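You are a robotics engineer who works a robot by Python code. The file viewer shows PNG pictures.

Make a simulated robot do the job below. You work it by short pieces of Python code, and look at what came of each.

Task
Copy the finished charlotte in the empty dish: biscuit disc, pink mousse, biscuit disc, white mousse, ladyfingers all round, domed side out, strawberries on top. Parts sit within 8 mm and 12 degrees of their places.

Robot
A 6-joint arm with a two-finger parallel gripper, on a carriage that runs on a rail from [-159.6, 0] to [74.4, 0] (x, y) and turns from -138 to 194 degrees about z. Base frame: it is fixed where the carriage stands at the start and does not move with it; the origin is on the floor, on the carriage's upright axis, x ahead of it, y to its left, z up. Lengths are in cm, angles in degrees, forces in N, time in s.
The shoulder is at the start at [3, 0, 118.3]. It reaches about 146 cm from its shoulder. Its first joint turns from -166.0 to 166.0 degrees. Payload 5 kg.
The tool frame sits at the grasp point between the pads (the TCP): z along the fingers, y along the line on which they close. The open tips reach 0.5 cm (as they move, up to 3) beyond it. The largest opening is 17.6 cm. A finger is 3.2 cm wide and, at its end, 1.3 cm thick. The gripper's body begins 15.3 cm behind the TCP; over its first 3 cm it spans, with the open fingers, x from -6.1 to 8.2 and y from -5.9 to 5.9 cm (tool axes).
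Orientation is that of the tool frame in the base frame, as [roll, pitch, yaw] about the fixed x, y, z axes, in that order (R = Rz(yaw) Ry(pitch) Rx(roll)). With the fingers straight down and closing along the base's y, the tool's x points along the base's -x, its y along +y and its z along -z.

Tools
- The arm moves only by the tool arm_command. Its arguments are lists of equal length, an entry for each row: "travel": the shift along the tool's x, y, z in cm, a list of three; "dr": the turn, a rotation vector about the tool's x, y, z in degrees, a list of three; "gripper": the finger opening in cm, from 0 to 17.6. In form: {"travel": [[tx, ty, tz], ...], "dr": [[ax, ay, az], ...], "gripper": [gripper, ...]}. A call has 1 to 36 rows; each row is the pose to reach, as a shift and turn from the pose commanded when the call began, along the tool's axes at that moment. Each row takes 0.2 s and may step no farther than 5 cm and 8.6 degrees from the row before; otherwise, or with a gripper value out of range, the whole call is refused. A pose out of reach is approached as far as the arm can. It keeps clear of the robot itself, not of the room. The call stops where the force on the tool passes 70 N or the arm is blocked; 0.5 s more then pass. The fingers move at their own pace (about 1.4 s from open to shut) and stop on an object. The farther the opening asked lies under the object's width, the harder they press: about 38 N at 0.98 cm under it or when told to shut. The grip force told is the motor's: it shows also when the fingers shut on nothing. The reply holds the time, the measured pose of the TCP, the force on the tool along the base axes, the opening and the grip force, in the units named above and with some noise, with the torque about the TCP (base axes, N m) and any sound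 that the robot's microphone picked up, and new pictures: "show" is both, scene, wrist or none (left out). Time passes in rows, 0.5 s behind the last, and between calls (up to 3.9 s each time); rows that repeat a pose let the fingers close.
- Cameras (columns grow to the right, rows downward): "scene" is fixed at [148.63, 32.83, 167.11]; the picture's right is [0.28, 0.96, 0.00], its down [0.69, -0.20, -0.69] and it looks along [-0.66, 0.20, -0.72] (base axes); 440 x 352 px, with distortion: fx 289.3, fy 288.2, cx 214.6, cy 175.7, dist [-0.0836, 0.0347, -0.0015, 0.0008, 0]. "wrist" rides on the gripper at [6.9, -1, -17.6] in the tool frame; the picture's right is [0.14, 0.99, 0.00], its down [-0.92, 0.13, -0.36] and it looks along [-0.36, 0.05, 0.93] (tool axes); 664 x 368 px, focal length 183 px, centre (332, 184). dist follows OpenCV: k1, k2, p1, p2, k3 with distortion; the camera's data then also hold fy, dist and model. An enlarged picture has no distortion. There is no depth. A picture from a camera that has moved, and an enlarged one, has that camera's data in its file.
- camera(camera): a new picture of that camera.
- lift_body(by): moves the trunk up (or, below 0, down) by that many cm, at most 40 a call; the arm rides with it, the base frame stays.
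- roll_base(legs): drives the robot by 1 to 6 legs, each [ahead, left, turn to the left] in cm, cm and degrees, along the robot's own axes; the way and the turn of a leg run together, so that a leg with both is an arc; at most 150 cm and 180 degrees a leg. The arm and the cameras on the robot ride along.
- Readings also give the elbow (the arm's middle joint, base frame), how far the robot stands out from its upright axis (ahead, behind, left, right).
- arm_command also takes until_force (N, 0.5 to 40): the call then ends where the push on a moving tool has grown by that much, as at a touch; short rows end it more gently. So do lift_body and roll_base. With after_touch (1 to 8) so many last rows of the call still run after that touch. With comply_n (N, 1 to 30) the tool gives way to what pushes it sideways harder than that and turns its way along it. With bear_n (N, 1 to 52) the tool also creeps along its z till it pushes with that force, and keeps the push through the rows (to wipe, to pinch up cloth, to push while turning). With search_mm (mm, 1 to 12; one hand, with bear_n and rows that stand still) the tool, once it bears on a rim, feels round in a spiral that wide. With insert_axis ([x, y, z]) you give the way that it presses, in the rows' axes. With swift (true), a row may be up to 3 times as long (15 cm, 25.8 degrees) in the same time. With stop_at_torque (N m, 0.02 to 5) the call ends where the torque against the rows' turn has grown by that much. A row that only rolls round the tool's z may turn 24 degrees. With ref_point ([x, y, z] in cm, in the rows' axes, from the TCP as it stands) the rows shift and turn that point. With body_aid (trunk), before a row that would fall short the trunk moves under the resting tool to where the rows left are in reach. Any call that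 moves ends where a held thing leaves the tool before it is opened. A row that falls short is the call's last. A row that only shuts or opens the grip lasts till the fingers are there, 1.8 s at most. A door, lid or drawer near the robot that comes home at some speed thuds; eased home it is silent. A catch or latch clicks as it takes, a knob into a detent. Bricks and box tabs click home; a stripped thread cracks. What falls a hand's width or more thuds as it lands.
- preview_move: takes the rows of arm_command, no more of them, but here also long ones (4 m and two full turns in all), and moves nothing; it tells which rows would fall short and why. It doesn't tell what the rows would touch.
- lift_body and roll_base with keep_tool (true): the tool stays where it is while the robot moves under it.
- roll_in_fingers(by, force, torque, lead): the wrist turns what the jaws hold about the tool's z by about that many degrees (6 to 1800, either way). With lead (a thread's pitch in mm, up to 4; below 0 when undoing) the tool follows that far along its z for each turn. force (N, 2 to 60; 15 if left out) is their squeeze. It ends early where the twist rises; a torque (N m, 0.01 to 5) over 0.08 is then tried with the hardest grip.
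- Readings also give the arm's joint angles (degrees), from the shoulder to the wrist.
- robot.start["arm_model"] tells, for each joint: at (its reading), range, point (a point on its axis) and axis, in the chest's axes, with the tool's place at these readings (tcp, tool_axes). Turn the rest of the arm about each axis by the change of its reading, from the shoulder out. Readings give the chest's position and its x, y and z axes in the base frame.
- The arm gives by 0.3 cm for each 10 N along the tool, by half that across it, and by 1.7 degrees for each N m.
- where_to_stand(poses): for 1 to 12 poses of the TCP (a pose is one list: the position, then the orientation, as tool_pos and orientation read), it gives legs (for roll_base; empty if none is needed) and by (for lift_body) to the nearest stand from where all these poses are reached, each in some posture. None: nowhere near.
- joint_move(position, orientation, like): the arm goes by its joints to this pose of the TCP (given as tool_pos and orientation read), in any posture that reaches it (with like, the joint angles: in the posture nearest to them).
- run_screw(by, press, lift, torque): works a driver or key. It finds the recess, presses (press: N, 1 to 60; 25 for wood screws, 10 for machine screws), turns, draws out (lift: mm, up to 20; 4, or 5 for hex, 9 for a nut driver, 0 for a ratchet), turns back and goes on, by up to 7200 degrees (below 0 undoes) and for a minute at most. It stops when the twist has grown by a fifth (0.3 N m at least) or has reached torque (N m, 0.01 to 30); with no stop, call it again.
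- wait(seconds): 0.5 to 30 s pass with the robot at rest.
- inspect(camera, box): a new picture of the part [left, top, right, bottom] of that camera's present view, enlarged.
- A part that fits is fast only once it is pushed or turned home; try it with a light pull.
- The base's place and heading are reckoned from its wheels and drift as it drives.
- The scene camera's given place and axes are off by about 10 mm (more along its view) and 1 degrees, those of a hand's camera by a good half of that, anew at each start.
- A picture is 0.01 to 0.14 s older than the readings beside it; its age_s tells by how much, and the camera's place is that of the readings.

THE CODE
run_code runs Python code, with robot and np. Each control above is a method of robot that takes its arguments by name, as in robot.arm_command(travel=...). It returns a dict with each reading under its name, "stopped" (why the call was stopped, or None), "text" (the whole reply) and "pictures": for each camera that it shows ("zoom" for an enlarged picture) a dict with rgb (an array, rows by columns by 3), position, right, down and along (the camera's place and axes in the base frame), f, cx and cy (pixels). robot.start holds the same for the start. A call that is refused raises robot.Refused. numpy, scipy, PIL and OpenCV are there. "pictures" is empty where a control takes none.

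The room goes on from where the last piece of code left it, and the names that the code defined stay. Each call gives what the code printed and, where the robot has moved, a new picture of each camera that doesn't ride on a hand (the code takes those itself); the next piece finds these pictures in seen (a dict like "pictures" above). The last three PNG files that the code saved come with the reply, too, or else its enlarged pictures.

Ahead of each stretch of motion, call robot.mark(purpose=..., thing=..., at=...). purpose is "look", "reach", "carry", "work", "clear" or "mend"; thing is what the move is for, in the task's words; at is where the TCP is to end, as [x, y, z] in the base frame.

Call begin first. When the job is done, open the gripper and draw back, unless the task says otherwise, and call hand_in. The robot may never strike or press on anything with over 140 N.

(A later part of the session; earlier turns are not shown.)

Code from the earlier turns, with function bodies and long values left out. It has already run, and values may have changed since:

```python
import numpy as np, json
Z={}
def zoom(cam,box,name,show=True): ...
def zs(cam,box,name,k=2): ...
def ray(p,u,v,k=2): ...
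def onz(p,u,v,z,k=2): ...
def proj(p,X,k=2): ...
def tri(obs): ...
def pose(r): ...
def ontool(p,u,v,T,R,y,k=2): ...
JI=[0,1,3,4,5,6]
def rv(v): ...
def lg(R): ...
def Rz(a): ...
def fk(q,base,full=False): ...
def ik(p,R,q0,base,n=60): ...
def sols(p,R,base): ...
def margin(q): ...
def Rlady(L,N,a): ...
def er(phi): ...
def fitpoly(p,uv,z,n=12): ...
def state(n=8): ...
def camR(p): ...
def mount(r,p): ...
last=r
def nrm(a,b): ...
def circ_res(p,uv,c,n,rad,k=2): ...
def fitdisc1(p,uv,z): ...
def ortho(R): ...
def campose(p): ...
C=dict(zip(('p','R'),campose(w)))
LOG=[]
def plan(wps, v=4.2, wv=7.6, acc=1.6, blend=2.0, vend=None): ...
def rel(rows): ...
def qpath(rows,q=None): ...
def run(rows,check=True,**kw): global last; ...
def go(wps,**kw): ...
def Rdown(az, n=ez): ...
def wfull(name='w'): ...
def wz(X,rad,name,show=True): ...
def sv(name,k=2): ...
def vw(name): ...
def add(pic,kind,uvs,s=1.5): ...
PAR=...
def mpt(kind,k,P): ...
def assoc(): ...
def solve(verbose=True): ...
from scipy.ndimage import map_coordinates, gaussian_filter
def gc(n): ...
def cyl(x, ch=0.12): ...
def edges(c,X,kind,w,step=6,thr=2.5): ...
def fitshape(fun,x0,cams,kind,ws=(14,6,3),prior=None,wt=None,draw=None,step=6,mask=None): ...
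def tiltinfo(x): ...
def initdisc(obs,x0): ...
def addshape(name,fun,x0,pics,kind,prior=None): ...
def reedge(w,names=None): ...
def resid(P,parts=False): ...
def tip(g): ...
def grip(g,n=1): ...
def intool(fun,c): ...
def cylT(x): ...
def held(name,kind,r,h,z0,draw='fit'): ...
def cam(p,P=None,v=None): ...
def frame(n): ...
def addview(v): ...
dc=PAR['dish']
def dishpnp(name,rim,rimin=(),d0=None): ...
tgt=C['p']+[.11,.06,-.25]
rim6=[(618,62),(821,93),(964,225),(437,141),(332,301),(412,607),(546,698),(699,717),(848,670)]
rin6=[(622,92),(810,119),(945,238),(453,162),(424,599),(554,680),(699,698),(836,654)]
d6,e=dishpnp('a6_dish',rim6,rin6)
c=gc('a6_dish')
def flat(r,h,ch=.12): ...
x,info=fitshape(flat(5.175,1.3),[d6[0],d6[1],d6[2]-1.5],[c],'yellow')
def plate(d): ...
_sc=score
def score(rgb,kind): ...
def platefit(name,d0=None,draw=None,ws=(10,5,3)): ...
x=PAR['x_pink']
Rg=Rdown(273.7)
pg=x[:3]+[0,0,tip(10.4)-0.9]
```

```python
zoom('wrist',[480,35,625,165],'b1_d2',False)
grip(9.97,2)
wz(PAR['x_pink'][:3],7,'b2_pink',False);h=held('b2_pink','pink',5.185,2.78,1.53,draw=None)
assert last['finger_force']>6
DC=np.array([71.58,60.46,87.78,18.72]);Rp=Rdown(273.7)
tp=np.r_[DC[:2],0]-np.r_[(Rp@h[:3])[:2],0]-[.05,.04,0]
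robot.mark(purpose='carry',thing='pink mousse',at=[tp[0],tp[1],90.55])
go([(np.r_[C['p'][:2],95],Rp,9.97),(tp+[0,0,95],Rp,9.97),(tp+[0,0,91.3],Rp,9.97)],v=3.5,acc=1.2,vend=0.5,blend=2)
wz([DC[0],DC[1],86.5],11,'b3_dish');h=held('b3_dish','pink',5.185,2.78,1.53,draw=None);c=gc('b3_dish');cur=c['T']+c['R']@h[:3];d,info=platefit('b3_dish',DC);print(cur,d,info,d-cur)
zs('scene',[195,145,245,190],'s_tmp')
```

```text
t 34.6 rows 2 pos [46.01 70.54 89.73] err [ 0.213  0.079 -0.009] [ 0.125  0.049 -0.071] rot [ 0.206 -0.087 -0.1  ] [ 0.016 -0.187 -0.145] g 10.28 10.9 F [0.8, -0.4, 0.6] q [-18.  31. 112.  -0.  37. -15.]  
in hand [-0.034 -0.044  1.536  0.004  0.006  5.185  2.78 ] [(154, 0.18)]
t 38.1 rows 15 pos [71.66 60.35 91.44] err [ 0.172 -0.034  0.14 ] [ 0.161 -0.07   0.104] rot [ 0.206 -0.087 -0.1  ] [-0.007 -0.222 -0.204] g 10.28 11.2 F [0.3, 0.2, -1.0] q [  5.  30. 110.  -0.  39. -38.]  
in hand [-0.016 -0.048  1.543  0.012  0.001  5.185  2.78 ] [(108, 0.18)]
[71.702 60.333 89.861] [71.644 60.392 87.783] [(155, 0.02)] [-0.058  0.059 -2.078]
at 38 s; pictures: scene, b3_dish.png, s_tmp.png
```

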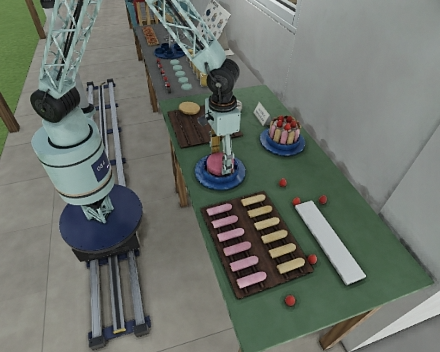

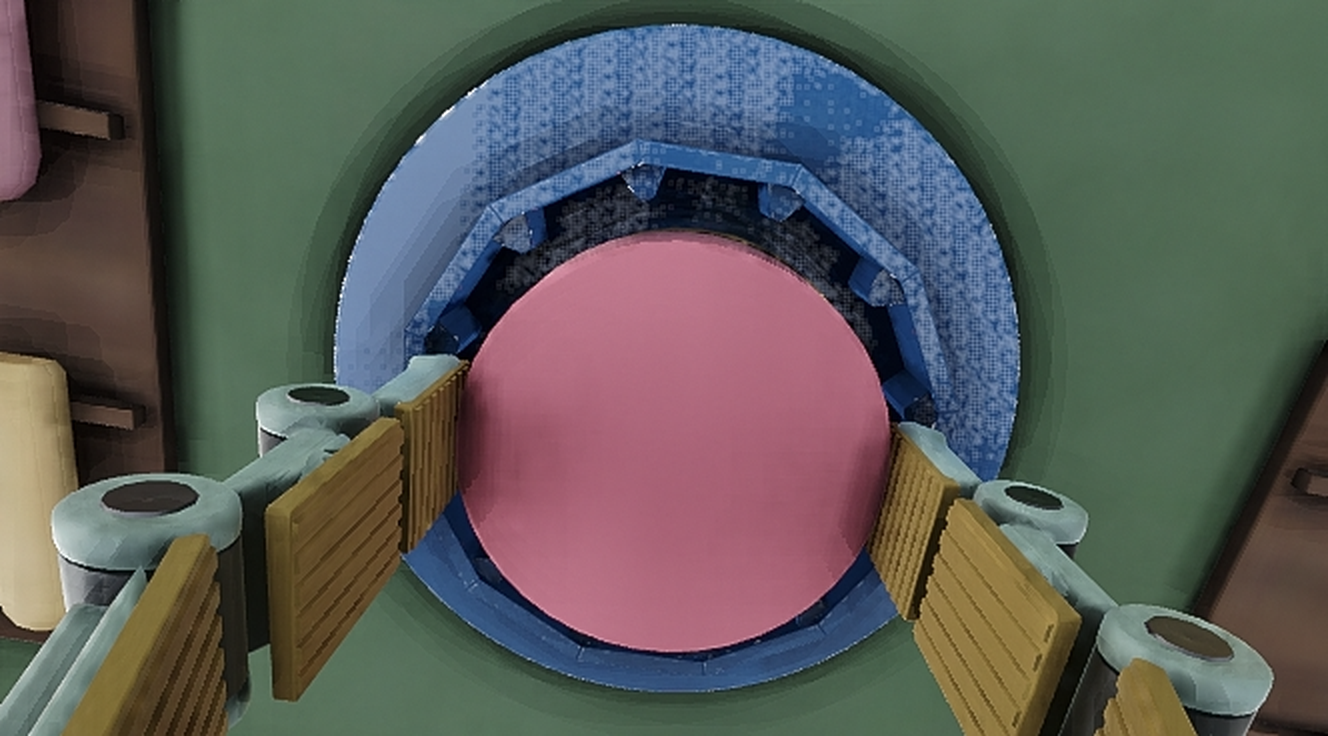

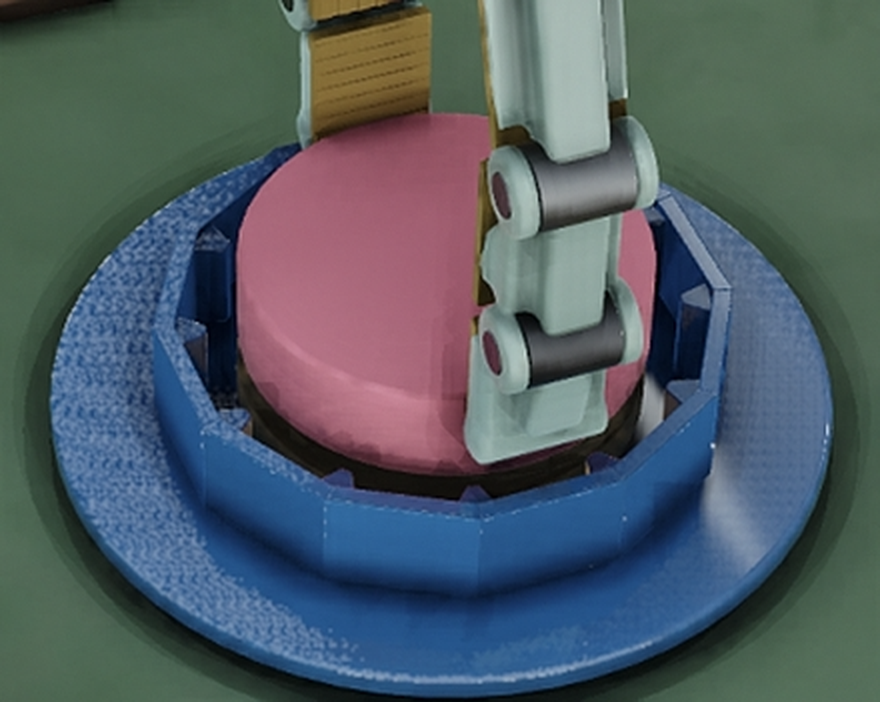

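```python
tgt=C['p']+[-.04,.05,-.85]
go([(tgt,C['R'],9.97)],v=.6,acc=.5,vend=.2,until_force=3)
robot.mark(purpose='clear',thing='pink mousse',at=C['p'].tolist())
grip(11.4)
def chk(name,kind,r,h,ztop):
    wz([DC[0],DC[1],86.5],11,name);d,info=platefit(name,DC);x,i2=fitshape(flat(r,h),[d[0],d[1],ztop],[gc(name)],kind,ws=(8,5,3));print('dish',d,info,'layer',x,i2,'off',x-d);return d,x
chk('b4_dish','pink',5.185,2.78,89.0)
zs('scene',[195,145,245,190],'s_tmp')
addview_=None
c=cam(Z['b1_d2']);x,info=fitshape(cyl,PAR['x_d2'],[c],'yellow',prior=lambda x:np.r_[(x[5]-5.175)*1e3,(x[6]-1.3)*1e3]);print(x,tiltinfo(x),info,PAR['x_d2'])
```

```text
t 39.5 rows 4 pos [71.68 60.26 90.55] err [ 0.232 -0.174  0.1  ] [ 0.137 -0.255 -0.01 ] rot [ 0.106 -0.093 -0.1  ] [-0.124 -0.223 -0.255] g 10.28 10.9 F [-0.2, -1.0, 0.1] q [  5.  31. 111.  -0.  38. -38.] stopped in row 4: the force on the tool changed by as much as was asked; the commanded pose now lies on the row's line, as far along as the tool got 
time_s: 39.5
tool_pos: [71.68, 60.26, 90.55]
orientation: [-179.9, 0.1, -86.4]
ft_force: [-0.2, -1.0, 0.1]
moment: [0.0, -0.02, -0.01]
grip_width: 10.28
finger_force: 10.9
joint angles: [4.8, 30.8, 0.0, 110.7, -0.1, 38.5, -37.8]
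elbow: [52.81, 32.9, 157.86]
joints allow a turn about the tool's z of: [210.0, -130.0]
trunk travel left (down, up): [-1.0, 34.0]
robot x, y, heading: [30.75, 0.17, 60.2]
stands out: [79.3, 117.1, 192.0, 64.7]
chest position: [30.6, 0.04, 104.3]
chest axes: [[0.4945, 0.8692, 0.0], [-0.8692, 0.4945, 0.0], [0.0, 0.0, 1.0]]
stopped in row 4: the force on the tool changed by as much as was asked; the commanded pose now lies on the row's line, as far along as the tool got
t 40.0 rows 1 pos [71.67 60.27 90.55] err [0.085 0.091 0.11 ] [-0.    -0.001 -0.   ] rot [0.23  0.129 0.155] [-0.003  0.     0.003] g 11.38 0.1 F [0.2, 0.3, -0.4] q [  5.  31. 111.  -0.  38. -38.]  
dish [71.578 60.264 87.717] [(160, 0.03)] layer [71.643 60.204 88.916] [(109, 0.02)] off [ 0.065 -0.06   1.198]
[26.274 59.214 86.555 -0.004  0.127  5.175  1.3  ] tilt 7.3 az 92 [(183, 0.21)] [26.102 59.095 86.532 -0.006  0.13   5.181  1.299]
at 40 s; pictures: scene, b4_dish.png, s_tmp.png
```

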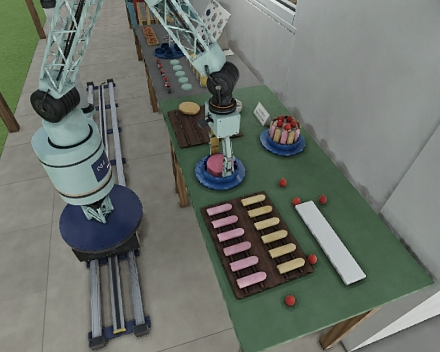

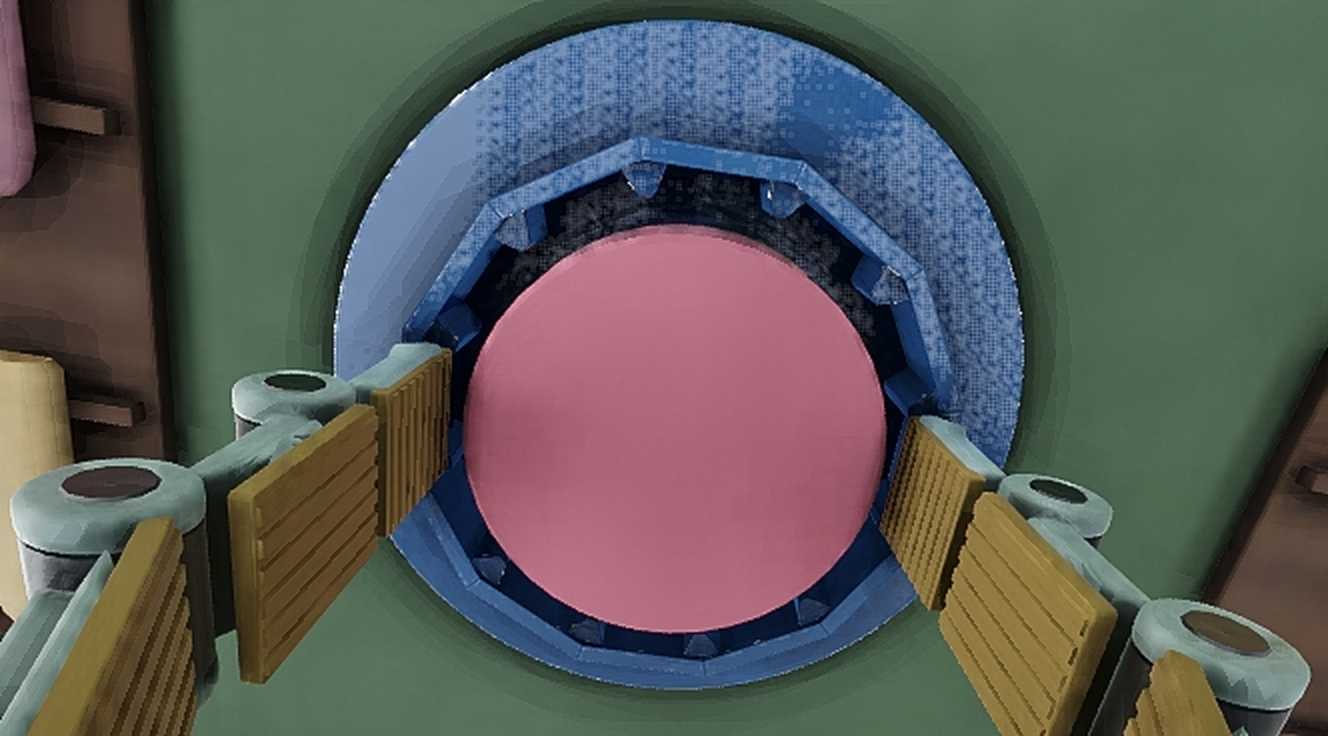

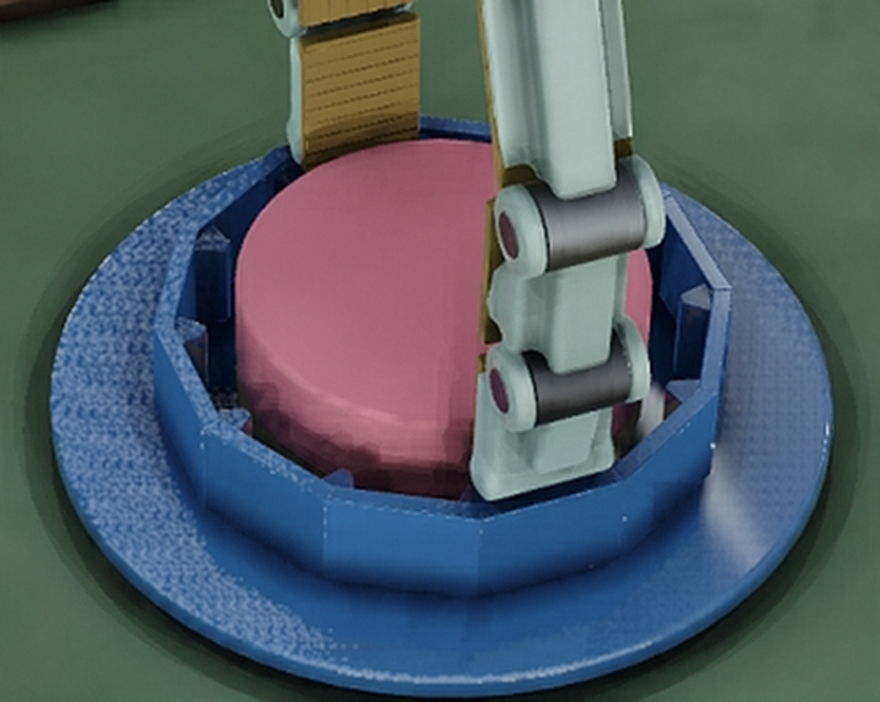

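```python
C['p']=np.array([71.448,60.434,90.45]);C['R']=Rp.copy()
def run(rows,check=True,**kw):
    global last
    if check:
        Qs=qpath(rows);m=min(margin(q) for q in Qs[1:]);st=np.abs(np.diff(Qs,axis=0)).max()
        if m<1 or st>25: print(Qs.round());raise Exception('joint path %.1f %.1f'%(m,st))
    while rows:
        part,rows=rows[:36],rows[36:];p0=C['p'].copy()
        r=robot.arm_command(**rel(part),**kw);last=r
        C['p'],C['R'],C['g']=part[-1]
        wp=robot.camera(camera='wrist')['pictures']['wrist'];T,R=pose(r);Tc,Rc=campose(wp)
        LOG.append(dict(cp=C['p'],cR=C['R'],T=T,R=R,Tc=Tc,Rc=Rc,g=r['grip_width'],pic=wp))
        f=lambda a:np.round(a,2).tolist()
        print('t',r['time_s'],'n',len(part),'pos',f(T),'err',f(Tc-C['p']),'rot',f(np.degrees(lg(Rc@C['R'].T))),'g',r['grip_width'],r['finger_force'],'F',r['ft_force'],'q',np.round(np.array(r['joint angles'])[JI]),r['stopped'] or '',[r[k] for k in r if 'sound' in k or 'hear' in k] or '')
        if r['stopped']:
            P=np.array([p0]+[a[0] for a in part]);s=np.linspace(0,len(part),400);Q=np.array([np.interp(s,np.arange(len(P)),P[:,j]) for j in range(3)]).T
            i=np.linalg.norm(Q-Tc,axis=1).argmin();k=min(max(int(np.ceil(s[i]))-1,0),len(part)-1);C['p'],C['R'],C['g']=Q[i],part[k][1],part[k][2];print('cmd now',C['p']);break
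    return r
x=np.array([26.15,59.14,86.54,-.005,.128]);n2=nrm(x[3],x[4]);Rg=Rdown(272,n2);pg=x[:3]+n2*(tip(10.4)-0.72)
robot.mark(purpose='reach',thing='second biscuit disc',at=pg.tolist())
go([(C['p']+[0,0,4],Rp,11.8),(pg+n2*5.5,Rg,12),(pg,Rg,11.7)],vend=0.7,blend=2.5)
wz(x[:3],7,'c1_d2');print(held('c1_d2','yellow',5.175,1.3,1.8,draw=None))
zoom('wrist',[215,225,345,325],'c1_white',False);wfull('c1');sv('c1_white')
```

```text
t 43.9 n 17 pos [26.28, 59.63, 88.33] err [0.19, 0.03, -0.13] rot [0.04, -0.13, -0.24] g 11.79 0.1 F [1.2, -1.4, 0.4] q [-35.  28. 122.   0.  37.   4.]  
in hand [0.129 0.071 1.832 0.009 0.004 5.175 1.3  ] [(150, 0.02)]
[0.129 0.071 1.832 0.009 0.004 5.175 1.3  ]
at 44 s; pictures: scene, c1_d2.png, c1.png, c1_white.png
```

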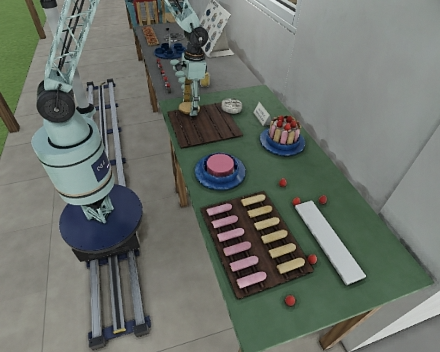

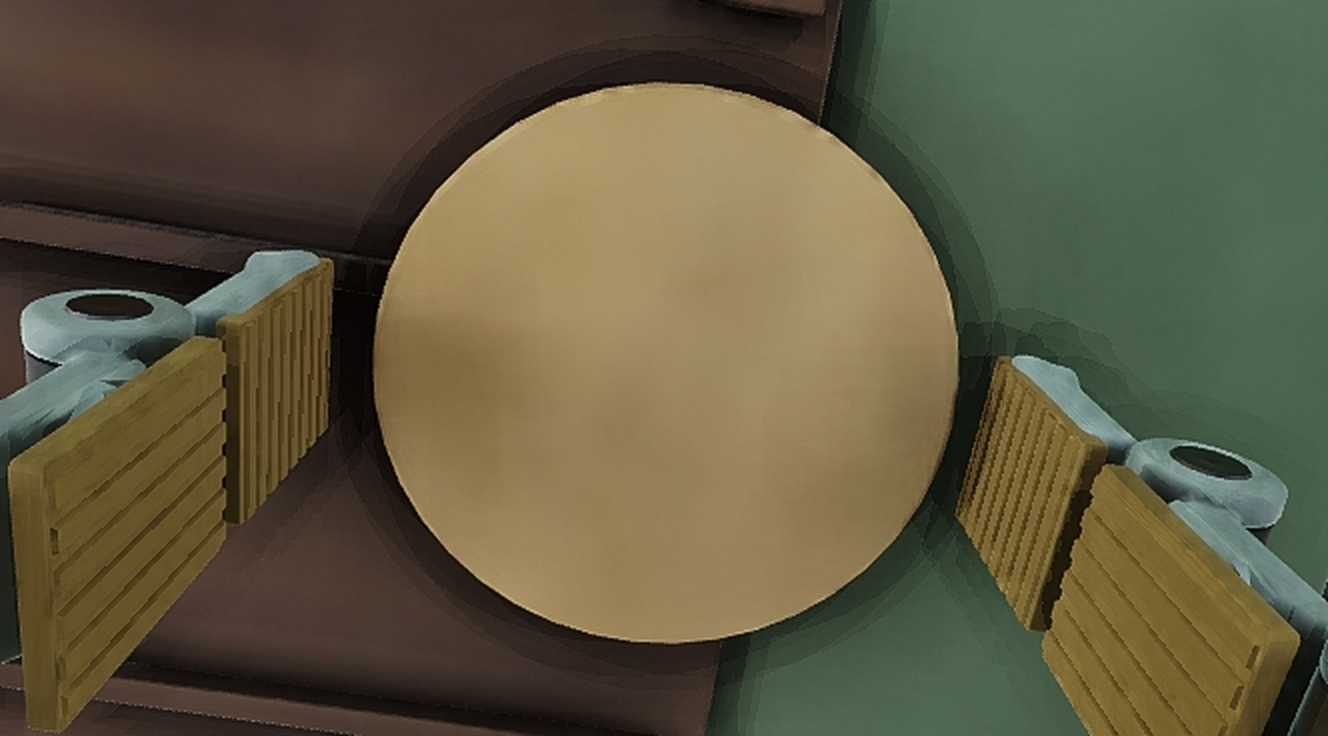

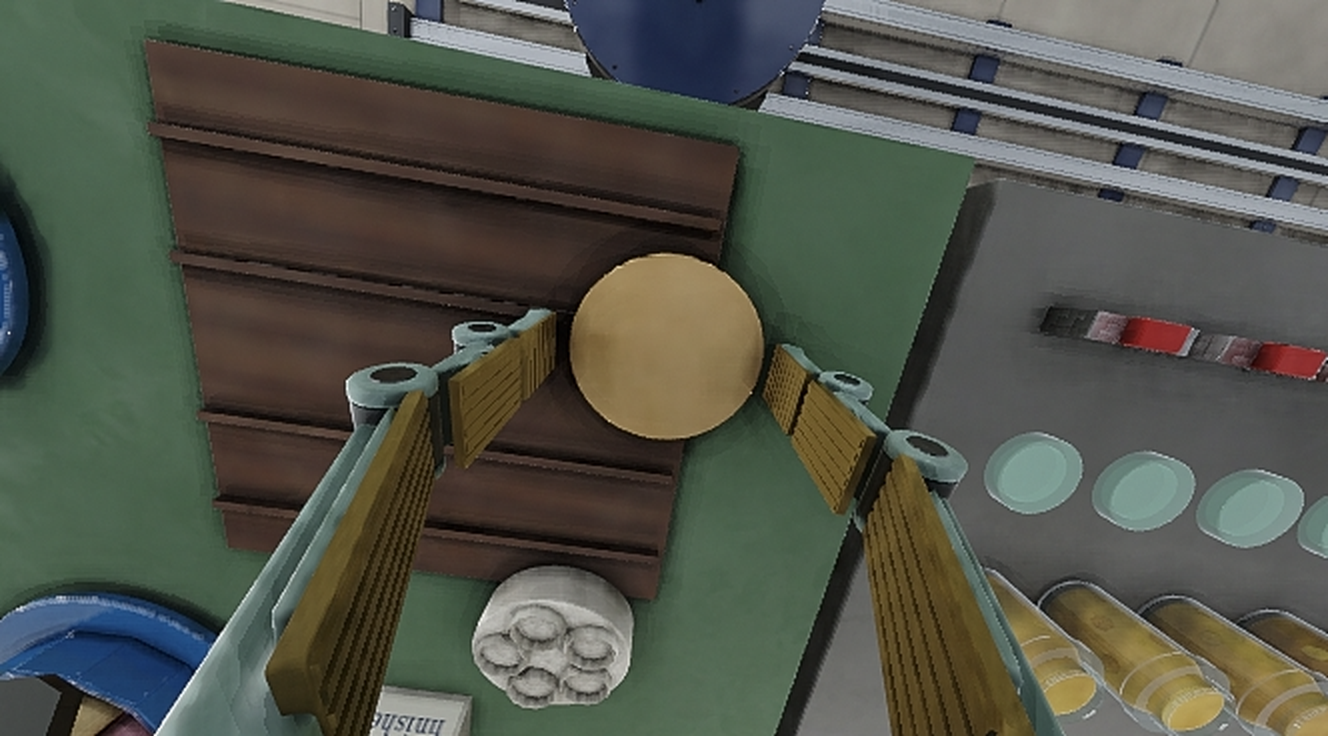

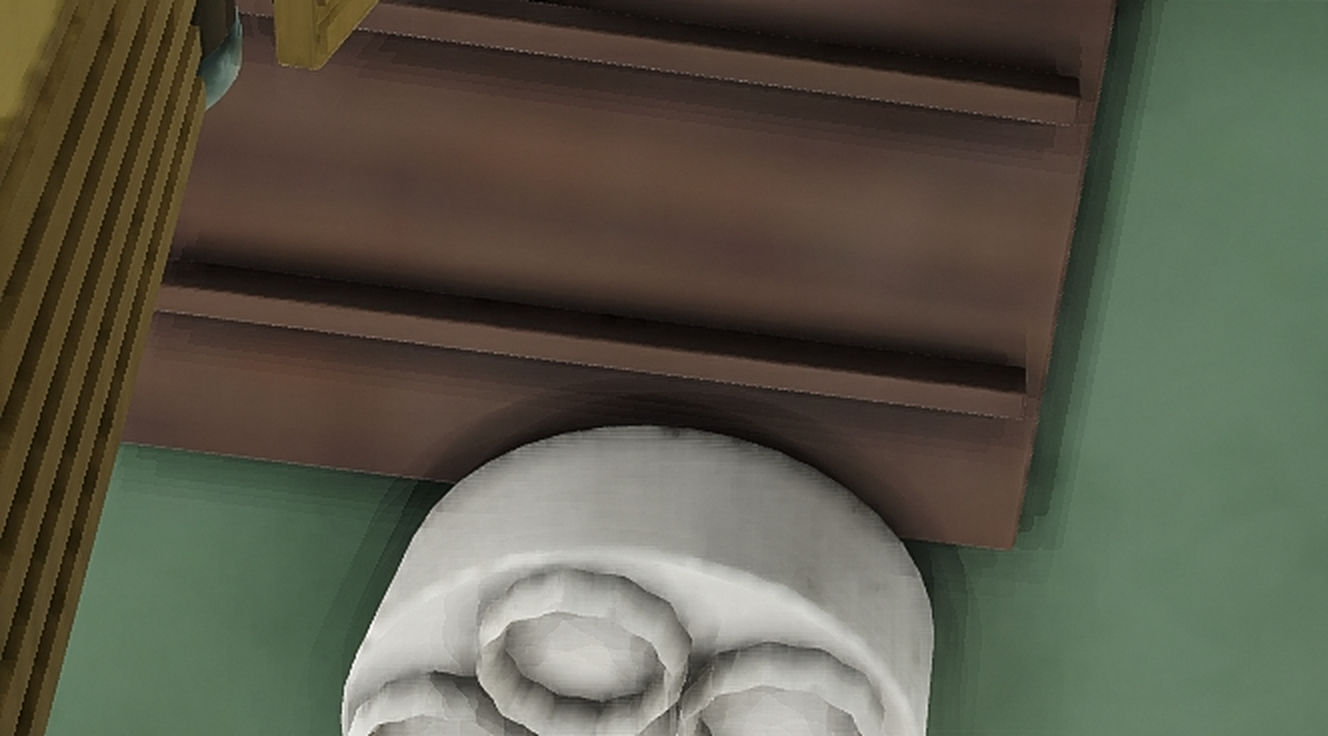

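```python
zoom('wrist',[225,275,330,362],'c1_white',False)
grip(10.0,2)
wz(x[:3],7,'c2',False);h=held('c2','yellow',5.175,1.3,1.83,draw=None)
assert last['finger_force']>6
CD=np.array([71.47,60.46])   # dish centre in commanded coordinates
tp=np.r_[CD,0]-np.r_[(Rp@h[:3])[:2],0]
robot.mark(purpose='carry',thing='second biscuit disc',at=[tp[0],tp[1],92.1])
go([(np.r_[C['p'][:2],93.5],C['R'],10),(tp+[0,0,96],Rp,10),(tp+[0,0,92.8],Rp,10)],v=3.8,acc=1.2,vend=0.5,blend=2)
wz([DC[0],DC[1],87],11,'c3_dish');h=held('c3_dish','yellow',5.175,1.3,1.83,draw='fit');c=gc('c3_dish');cur=c['T']+c['R']@h[:3];d,info=platefit('c3_dish',DC);print(cur,d,info,d-cur)
zs('scene',[195,140,245,190],'s_tmp')
```

```text
t 44.9 n 2 pos [26.29, 59.62, 88.34] err [0.2, 0.03, -0.12] rot [0.05, -0.13, -0.23] g 10.32 8.1 F [1.2, 0.1, -0.3] q [-35.  28. 122.   0.  37.   3.]  
in hand [ 0.104 -0.035  1.795 -0.003 -0.004  5.175  1.3  ] [(142, 0.2)]
t 49.0 n 19 pos [71.55, 60.52, 93.13] err [0.07, -0.13, 0.18] rot [-0.2, -0.07, 0.03] g 10.32 8.5 F [0.2, -0.8, -0.3] q [  5.  29. 109.  -0.  41. -38.]  
in hand [ 0.376 -0.055  2.113  0.169 -0.001  5.175  1.3  ] [(110, 0.91)]
[71.578 60.051 90.873] [71.63  60.371 87.775] [(153, 0.01)] [ 0.053  0.32  -3.098]
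at 49 s; pictures: scene, c3_dish.png, fit.png, s_tmp.png
```

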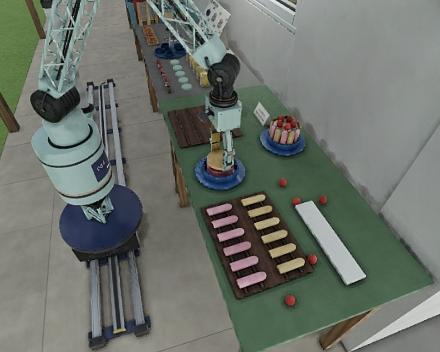

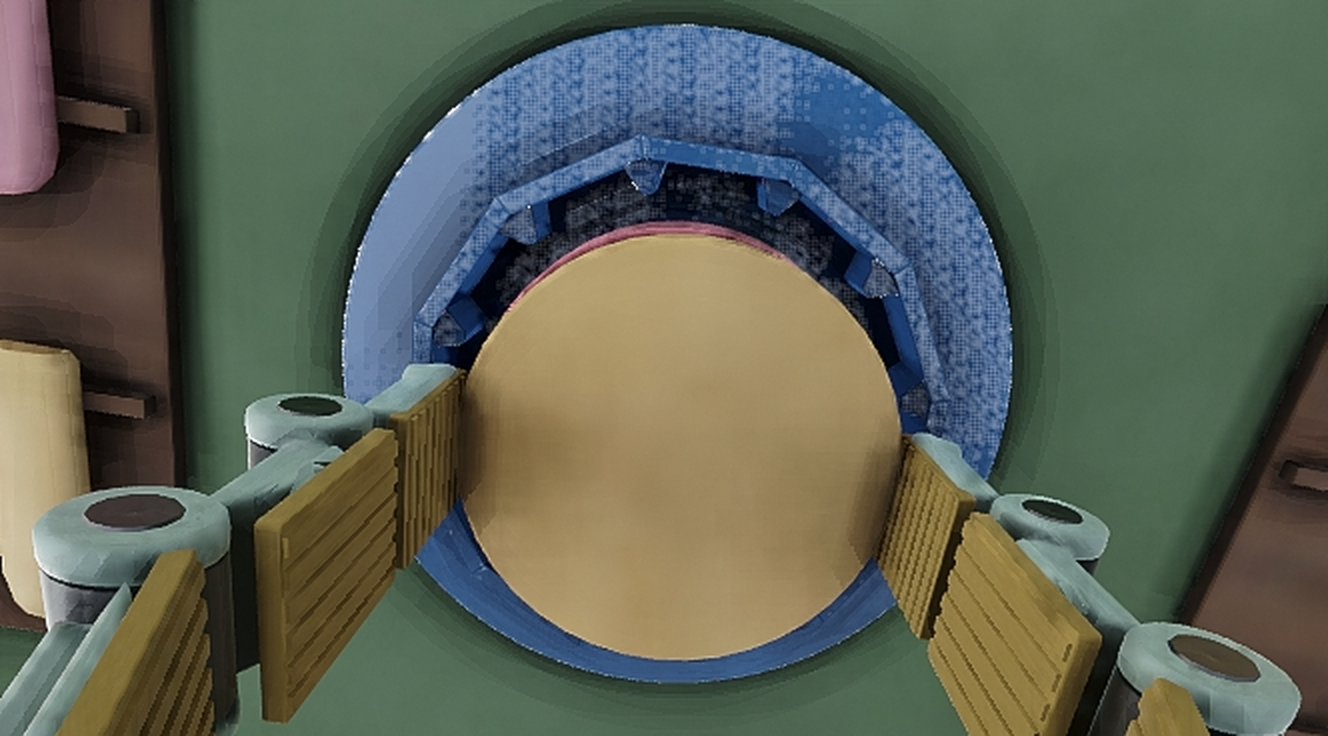

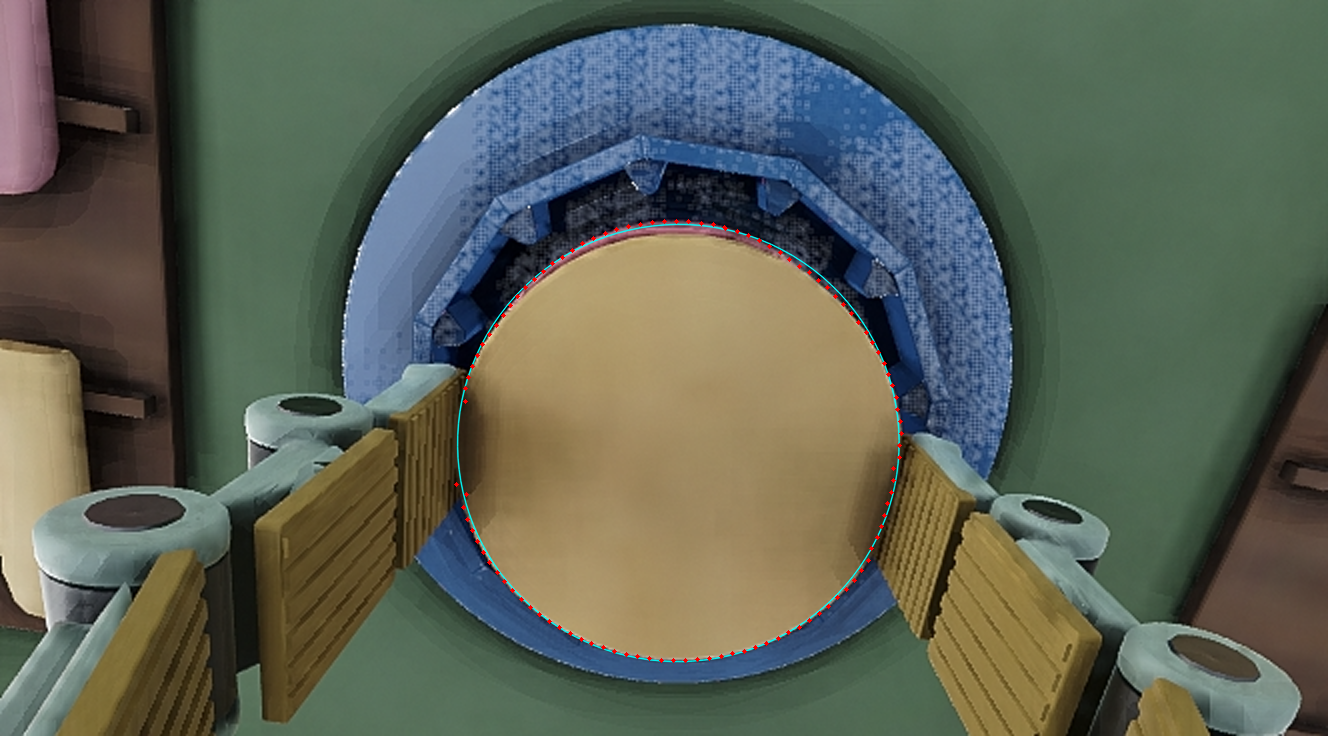

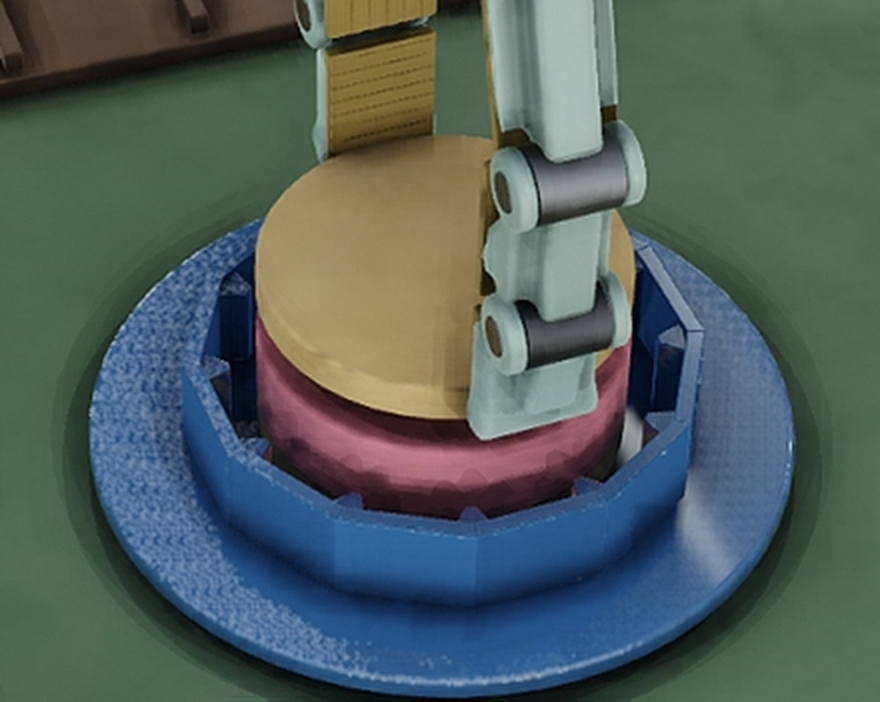

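```python
_sc2=score
def score(rgb,kind):
    if kind=='gb':
        a=gaussian_filter(rgb.astype(float),(.7,.7,0));return a[...,1]-a[...,2]
    return _sc2(rgb,kind)
h=held('c3_dish','gb',5.175,1.3,1.83,draw=None);cur=c['T']+c['R']@h[:3];off=d-cur;print(off)
assert np.abs(off[:2]).max()<.2 and abs(h[2]-1.8)<.2
gap=-off[2]-1.22-1.3;print(gap)
go([(C['p']+[off[0]*.8,off[1]*.8,-gap-.03],C['R'],10)],v=.6,acc=.5,vend=.2,until_force=3)
robot.mark(purpose='clear',thing='second biscuit disc',at=C['p'].tolist())
grip(11.4)
chk('c4_dish','gb',5.175,1.3,90.3)
zs('scene',[195,140,245,190],'s_tmp');sv('c1_white')
```

```text
in hand [ 0.11  -0.039  1.821  0.003 -0.005  5.175  1.3  ] [(98, 0.16)]
[ 0.086  0.054 -3.39 ]
0.8696675418964295
t 50.1 n 4 pos [71.6, 60.56, 91.97] err [0.19, -0.13, 0.29] rot [-0.25, -0.03, -0.06] g 10.32 8.7 F [-0.5, 0.8, 2.6] q [  5.  30. 110.  -0.  40. -38.]  
t 50.7 n 1 pos [71.57, 60.52, 91.89] err [0.05, -0.15, 0.16] rot [-0.21, -0.02, 0.09] g 11.44 0.1 F [0.4, 0.6, -1.0] q [  5.  30. 110.   0.  40. -38.]  
dish [71.564 60.315 87.913] [(158, 0.03)] layer [71.6   60.345 90.386] [(113, 0.24)] off [0.036 0.031 2.473]
at 51 s; pictures: scene, c4_dish.png, s_tmp.png, c1_white.png
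```

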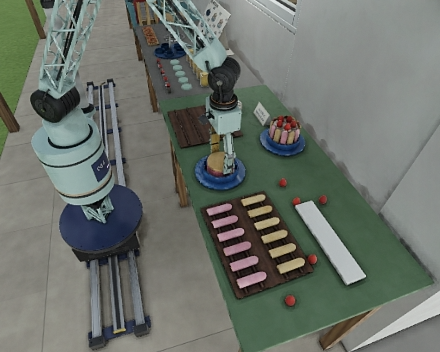

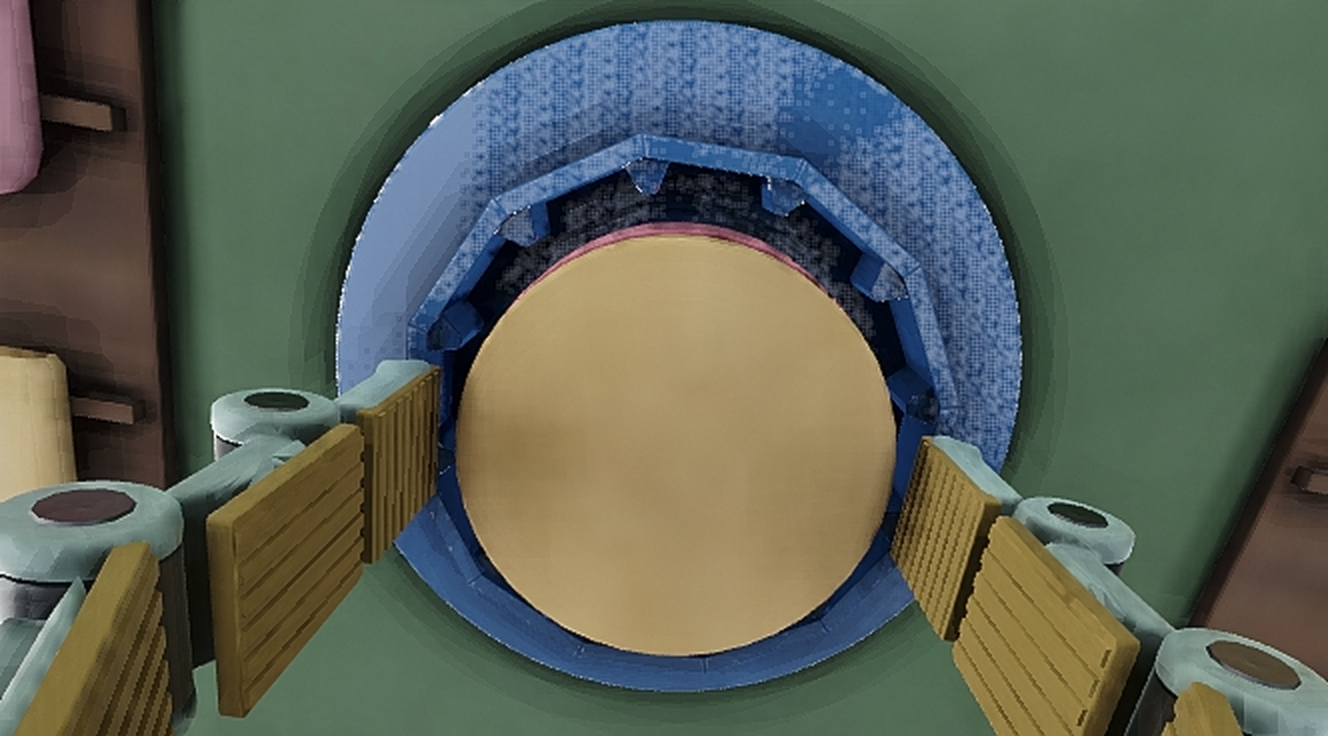

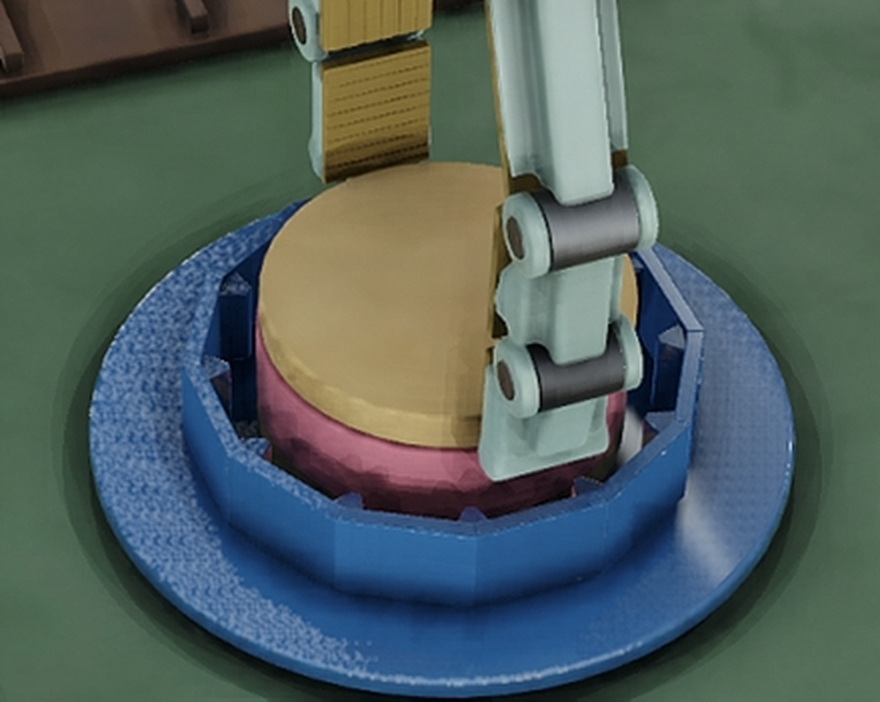

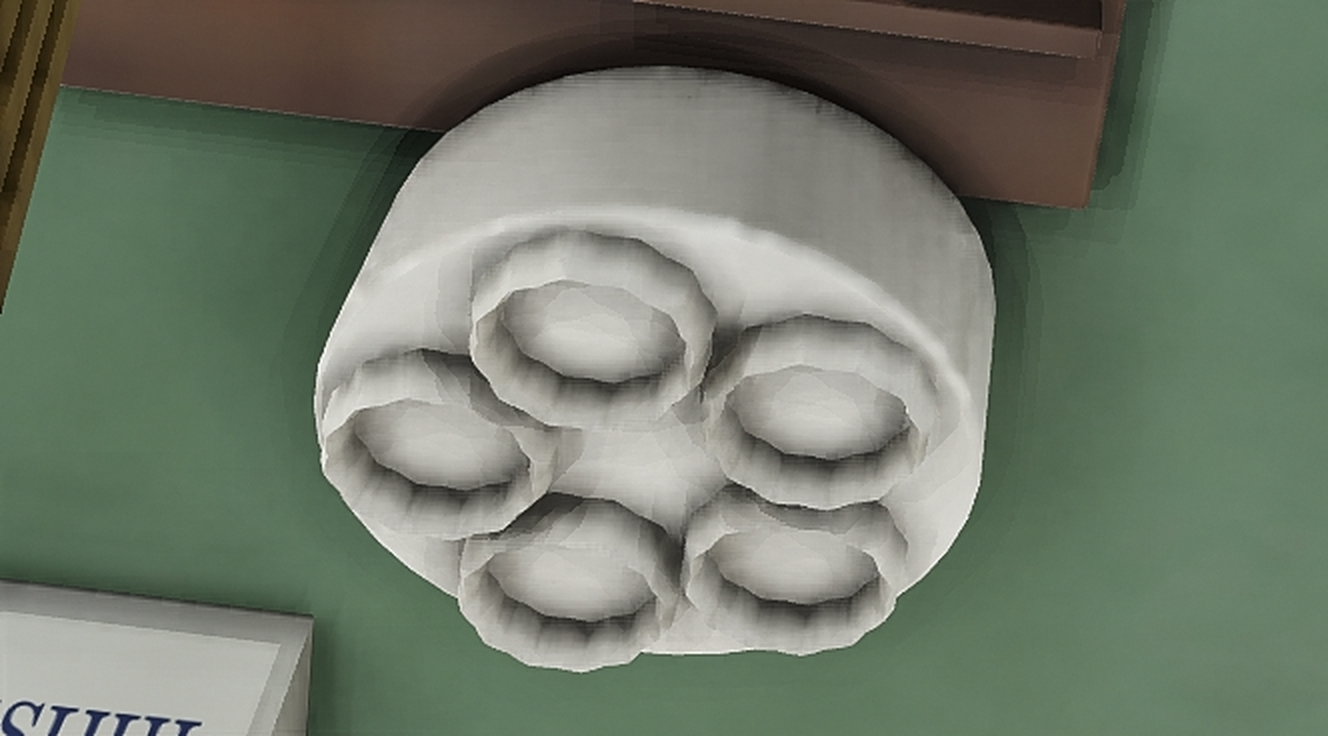

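```python
def hull_init(obs): return tri([ray(gc(n),*uv) for n,uv in obs])
print(hull_init([('c1_white',(650,440)),('s_mousse',(537,197))]))
cams=[gc(n) for n in('c1_white','s_mousse','a1_white','a2_white','a4_white')]
x0=[31.3,79.6,87.1,0,.14,5.185,2.78]
WH,info=fitshape(cyl,x0,cams,'white',ws=(25,12,5,3),prior=lambda x:np.r_[(x[5]-5.185)*300,(x[6]-2.78)*30],draw='fit');print(WH,tiltinfo(WH),info)
nw=nrm(WH[3],WH[4]);Fw=frame(nw)
def onplane(c,uv,p0,n):
    o,d=ray(c,*uv);return o+d*((p0-o)@n)/(d@n)
def pent(P):
    c=P.mean(0);a=np.arctan2(P[:,1]-c[1],P[:,0]-c[0]);return c,np.linalg.norm(P-c,axis=1),np.degrees(np.angle(np.exp(5j*a).mean()))/5%72
for n,uvs in(('c1_white',[(590,354),(820,436),(793,592),(568,604),(430,468)]),('s_mousse',[(471,146),(563,141),(624,187),(569,225),(471,198)])):
    for hh in(.5,.8):print(n,hh,pent(np.array([(onplane(gc(n),uv,WH[:3]+hh*nw,nw)-WH[:3])@Fw for uv in uvs])))
# model berries
sm=[(392,113),(511,116),(568,181),(484,223),(372,178)]
for z in(96.5,97,97.5):print(z,pent(np.array([onz(gc('s_model'),*a,z) for a in sm])),pent(np.array([onz(gc('a2_model'),*a,z) for a in [(356,636),(467,625),(585,677),(401,694),(537,717)]])))
print(PAR['mod'])
```

```text
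(array([30.109, 80.111, 86.766]), [0.09, 0.09])
[30.065 80.169 86.845 -0.013  0.111  5.178  2.496] tilt 6.4 az 97 [(144, 1.35), (64, 0.54), (137, 1.09), (135, 0.66), (138, 0.45)]
c1_white 0.5 (array([0.006, 0.069, 0.5  ]), array([3.176, 3.115, 3.217, 3.062, 3.169]), np.float64(71.05636589727372))
c1_white 0.8 (array([-0.043, -0.469,  0.8  ]), array([3.113, 3.053, 3.153, 3.001, 3.106]), np.float64(71.05636589727375))
s_mousse 0.5 (array([-0.335,  0.143,  0.5  ]), array([3.115, 3.151, 3.097, 3.222, 3.173]), np.float64(71.92162862808166))
s_mousse 0.8 (array([ 0.168, -0.088,  0.8  ]), array([3.102, 3.138, 3.084, 3.208, 3.159]), np.float64(71.92162862808173))
96.5 (array([62.052, 92.48 , 96.5  ]), array([3.092, 3.011, 3.055, 3.099, 3.062]), np.float64(54.10127712006155)) (array([60.808, 90.617, 96.5  ]), array([2.94 , 2.887, 2.98 , 2.943, 2.964]), np.float64(53.513781621176825))
97 (array([62.674, 92.056, 97.   ]), array([3.07 , 2.989, 3.033, 3.076, 3.04 ]), np.float64(54.101277120061525)) (array([60.514, 88.79 , 97.   ]), array([2.832, 2.781, 2.871, 2.835, 2.855]), np.float64(53.513781621176875))
97.5 (array([63.297, 91.632, 97.5  ]), array([3.047, 2.967, 3.011, 3.054, 3.018]), np.float64(54.10127712006158)) (array([60.219, 86.962, 97.5  ]), array([2.725, 2.676, 2.762, 2.728, 2.747]), np.float64(53.51378162117687))
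[61.217 92.999 14.808]
at 51 s; pictures: fit.png
```

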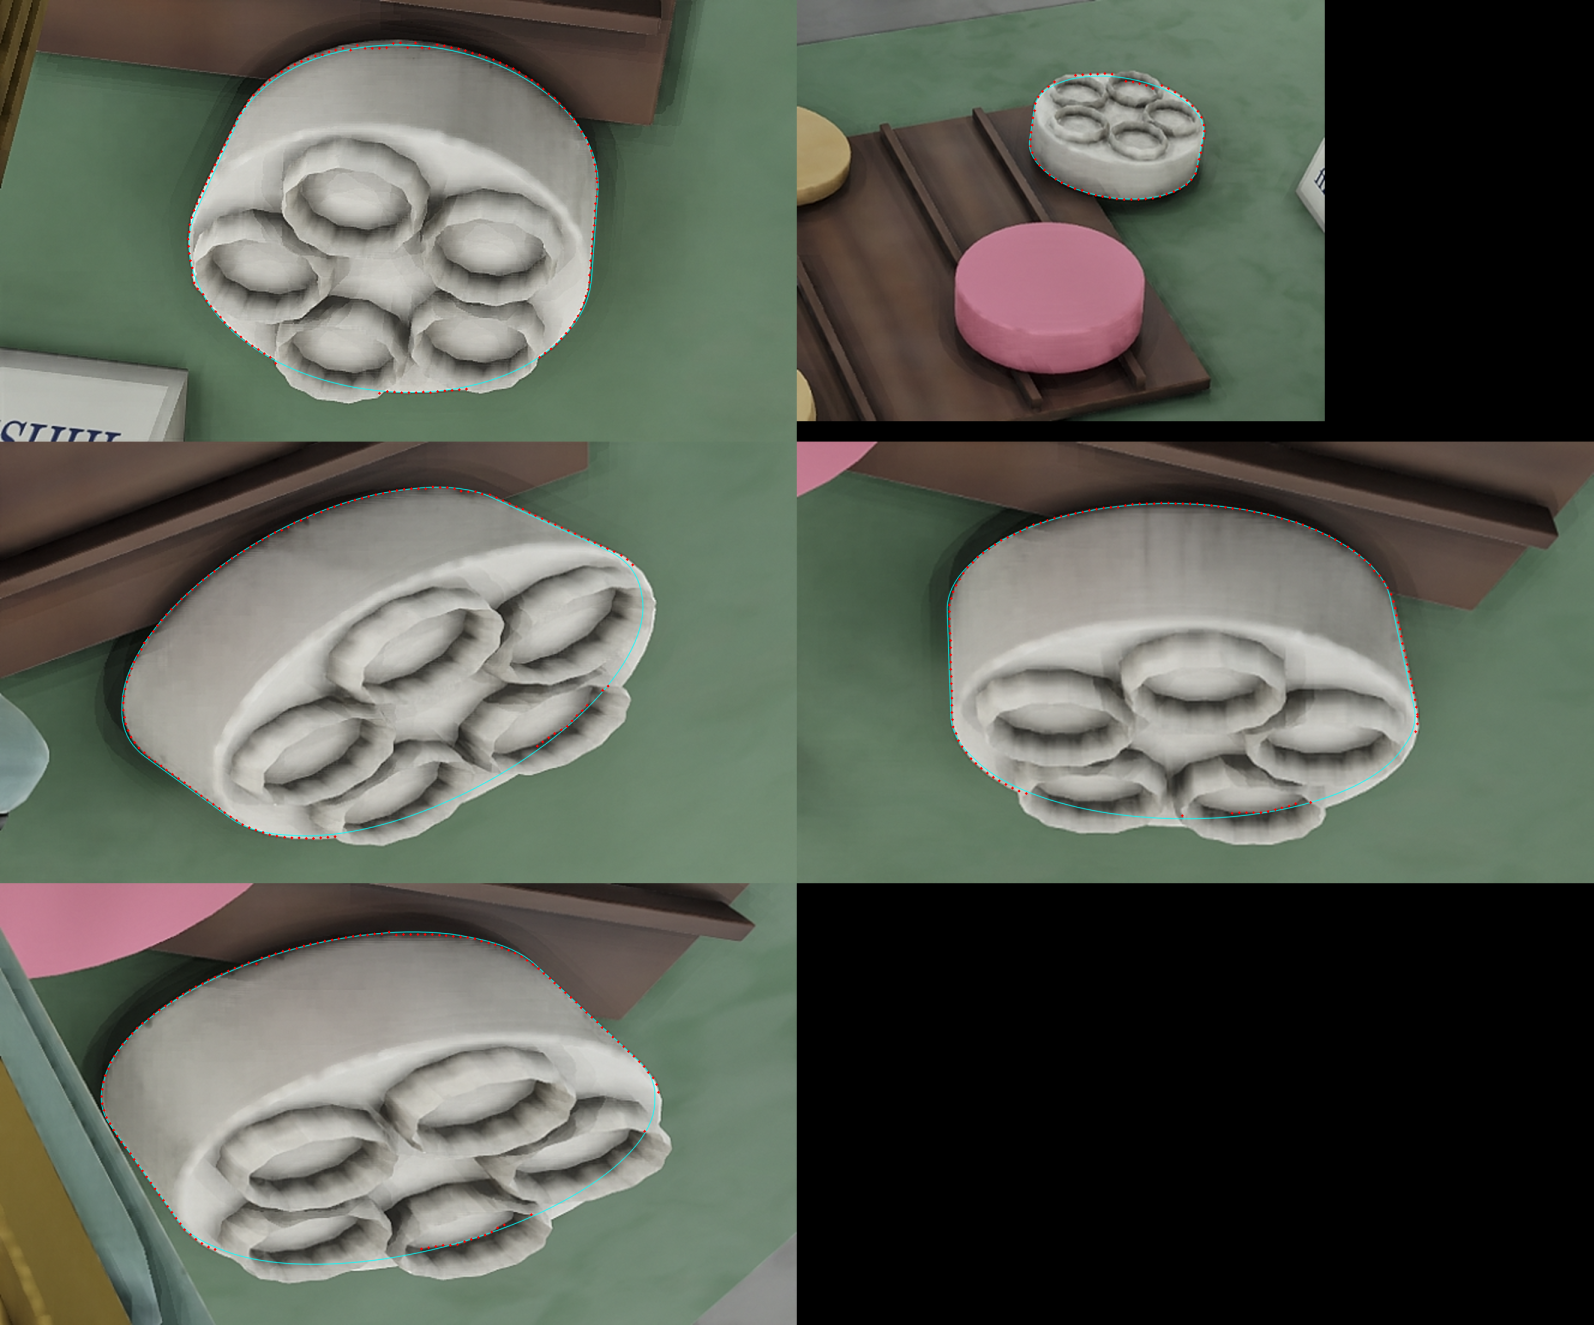

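```python
Rg=Rdown(277,nw);pg=WH[:3]+[-.05,0,.05]+nw*(tip(10.4)-1.25)
robot.mark(purpose='reach',thing='white mousse',at=pg.tolist())
go([(C['p']+[0,0,3],Rp,11.8),(pg+nw*6,Rg,12),(pg,Rg,11.7)],vend=0.7,blend=2.5)
wz(WH[:3],7,'e1');h=held('e1','white',5.18,2.6,1.3,draw='fit');wfull('e1f')
```

```text
t 54.5 n 17 pos [30.03, 80.52, 88.08] err [-0.0, 0.09, 0.2] rot [0.14, -0.26, 0.01] g 11.85 0.0 F [0.1, -0.4, -0.6] q [-31.  40.  95.  -1.  51.  -4.]  
in hand [ 0.002 -0.137  1.372  0.018  0.014  5.18   2.6  ] [(156, 0.23)]
at 55 s; pictures: scene, e1.png, fit.png, e1f.png
```

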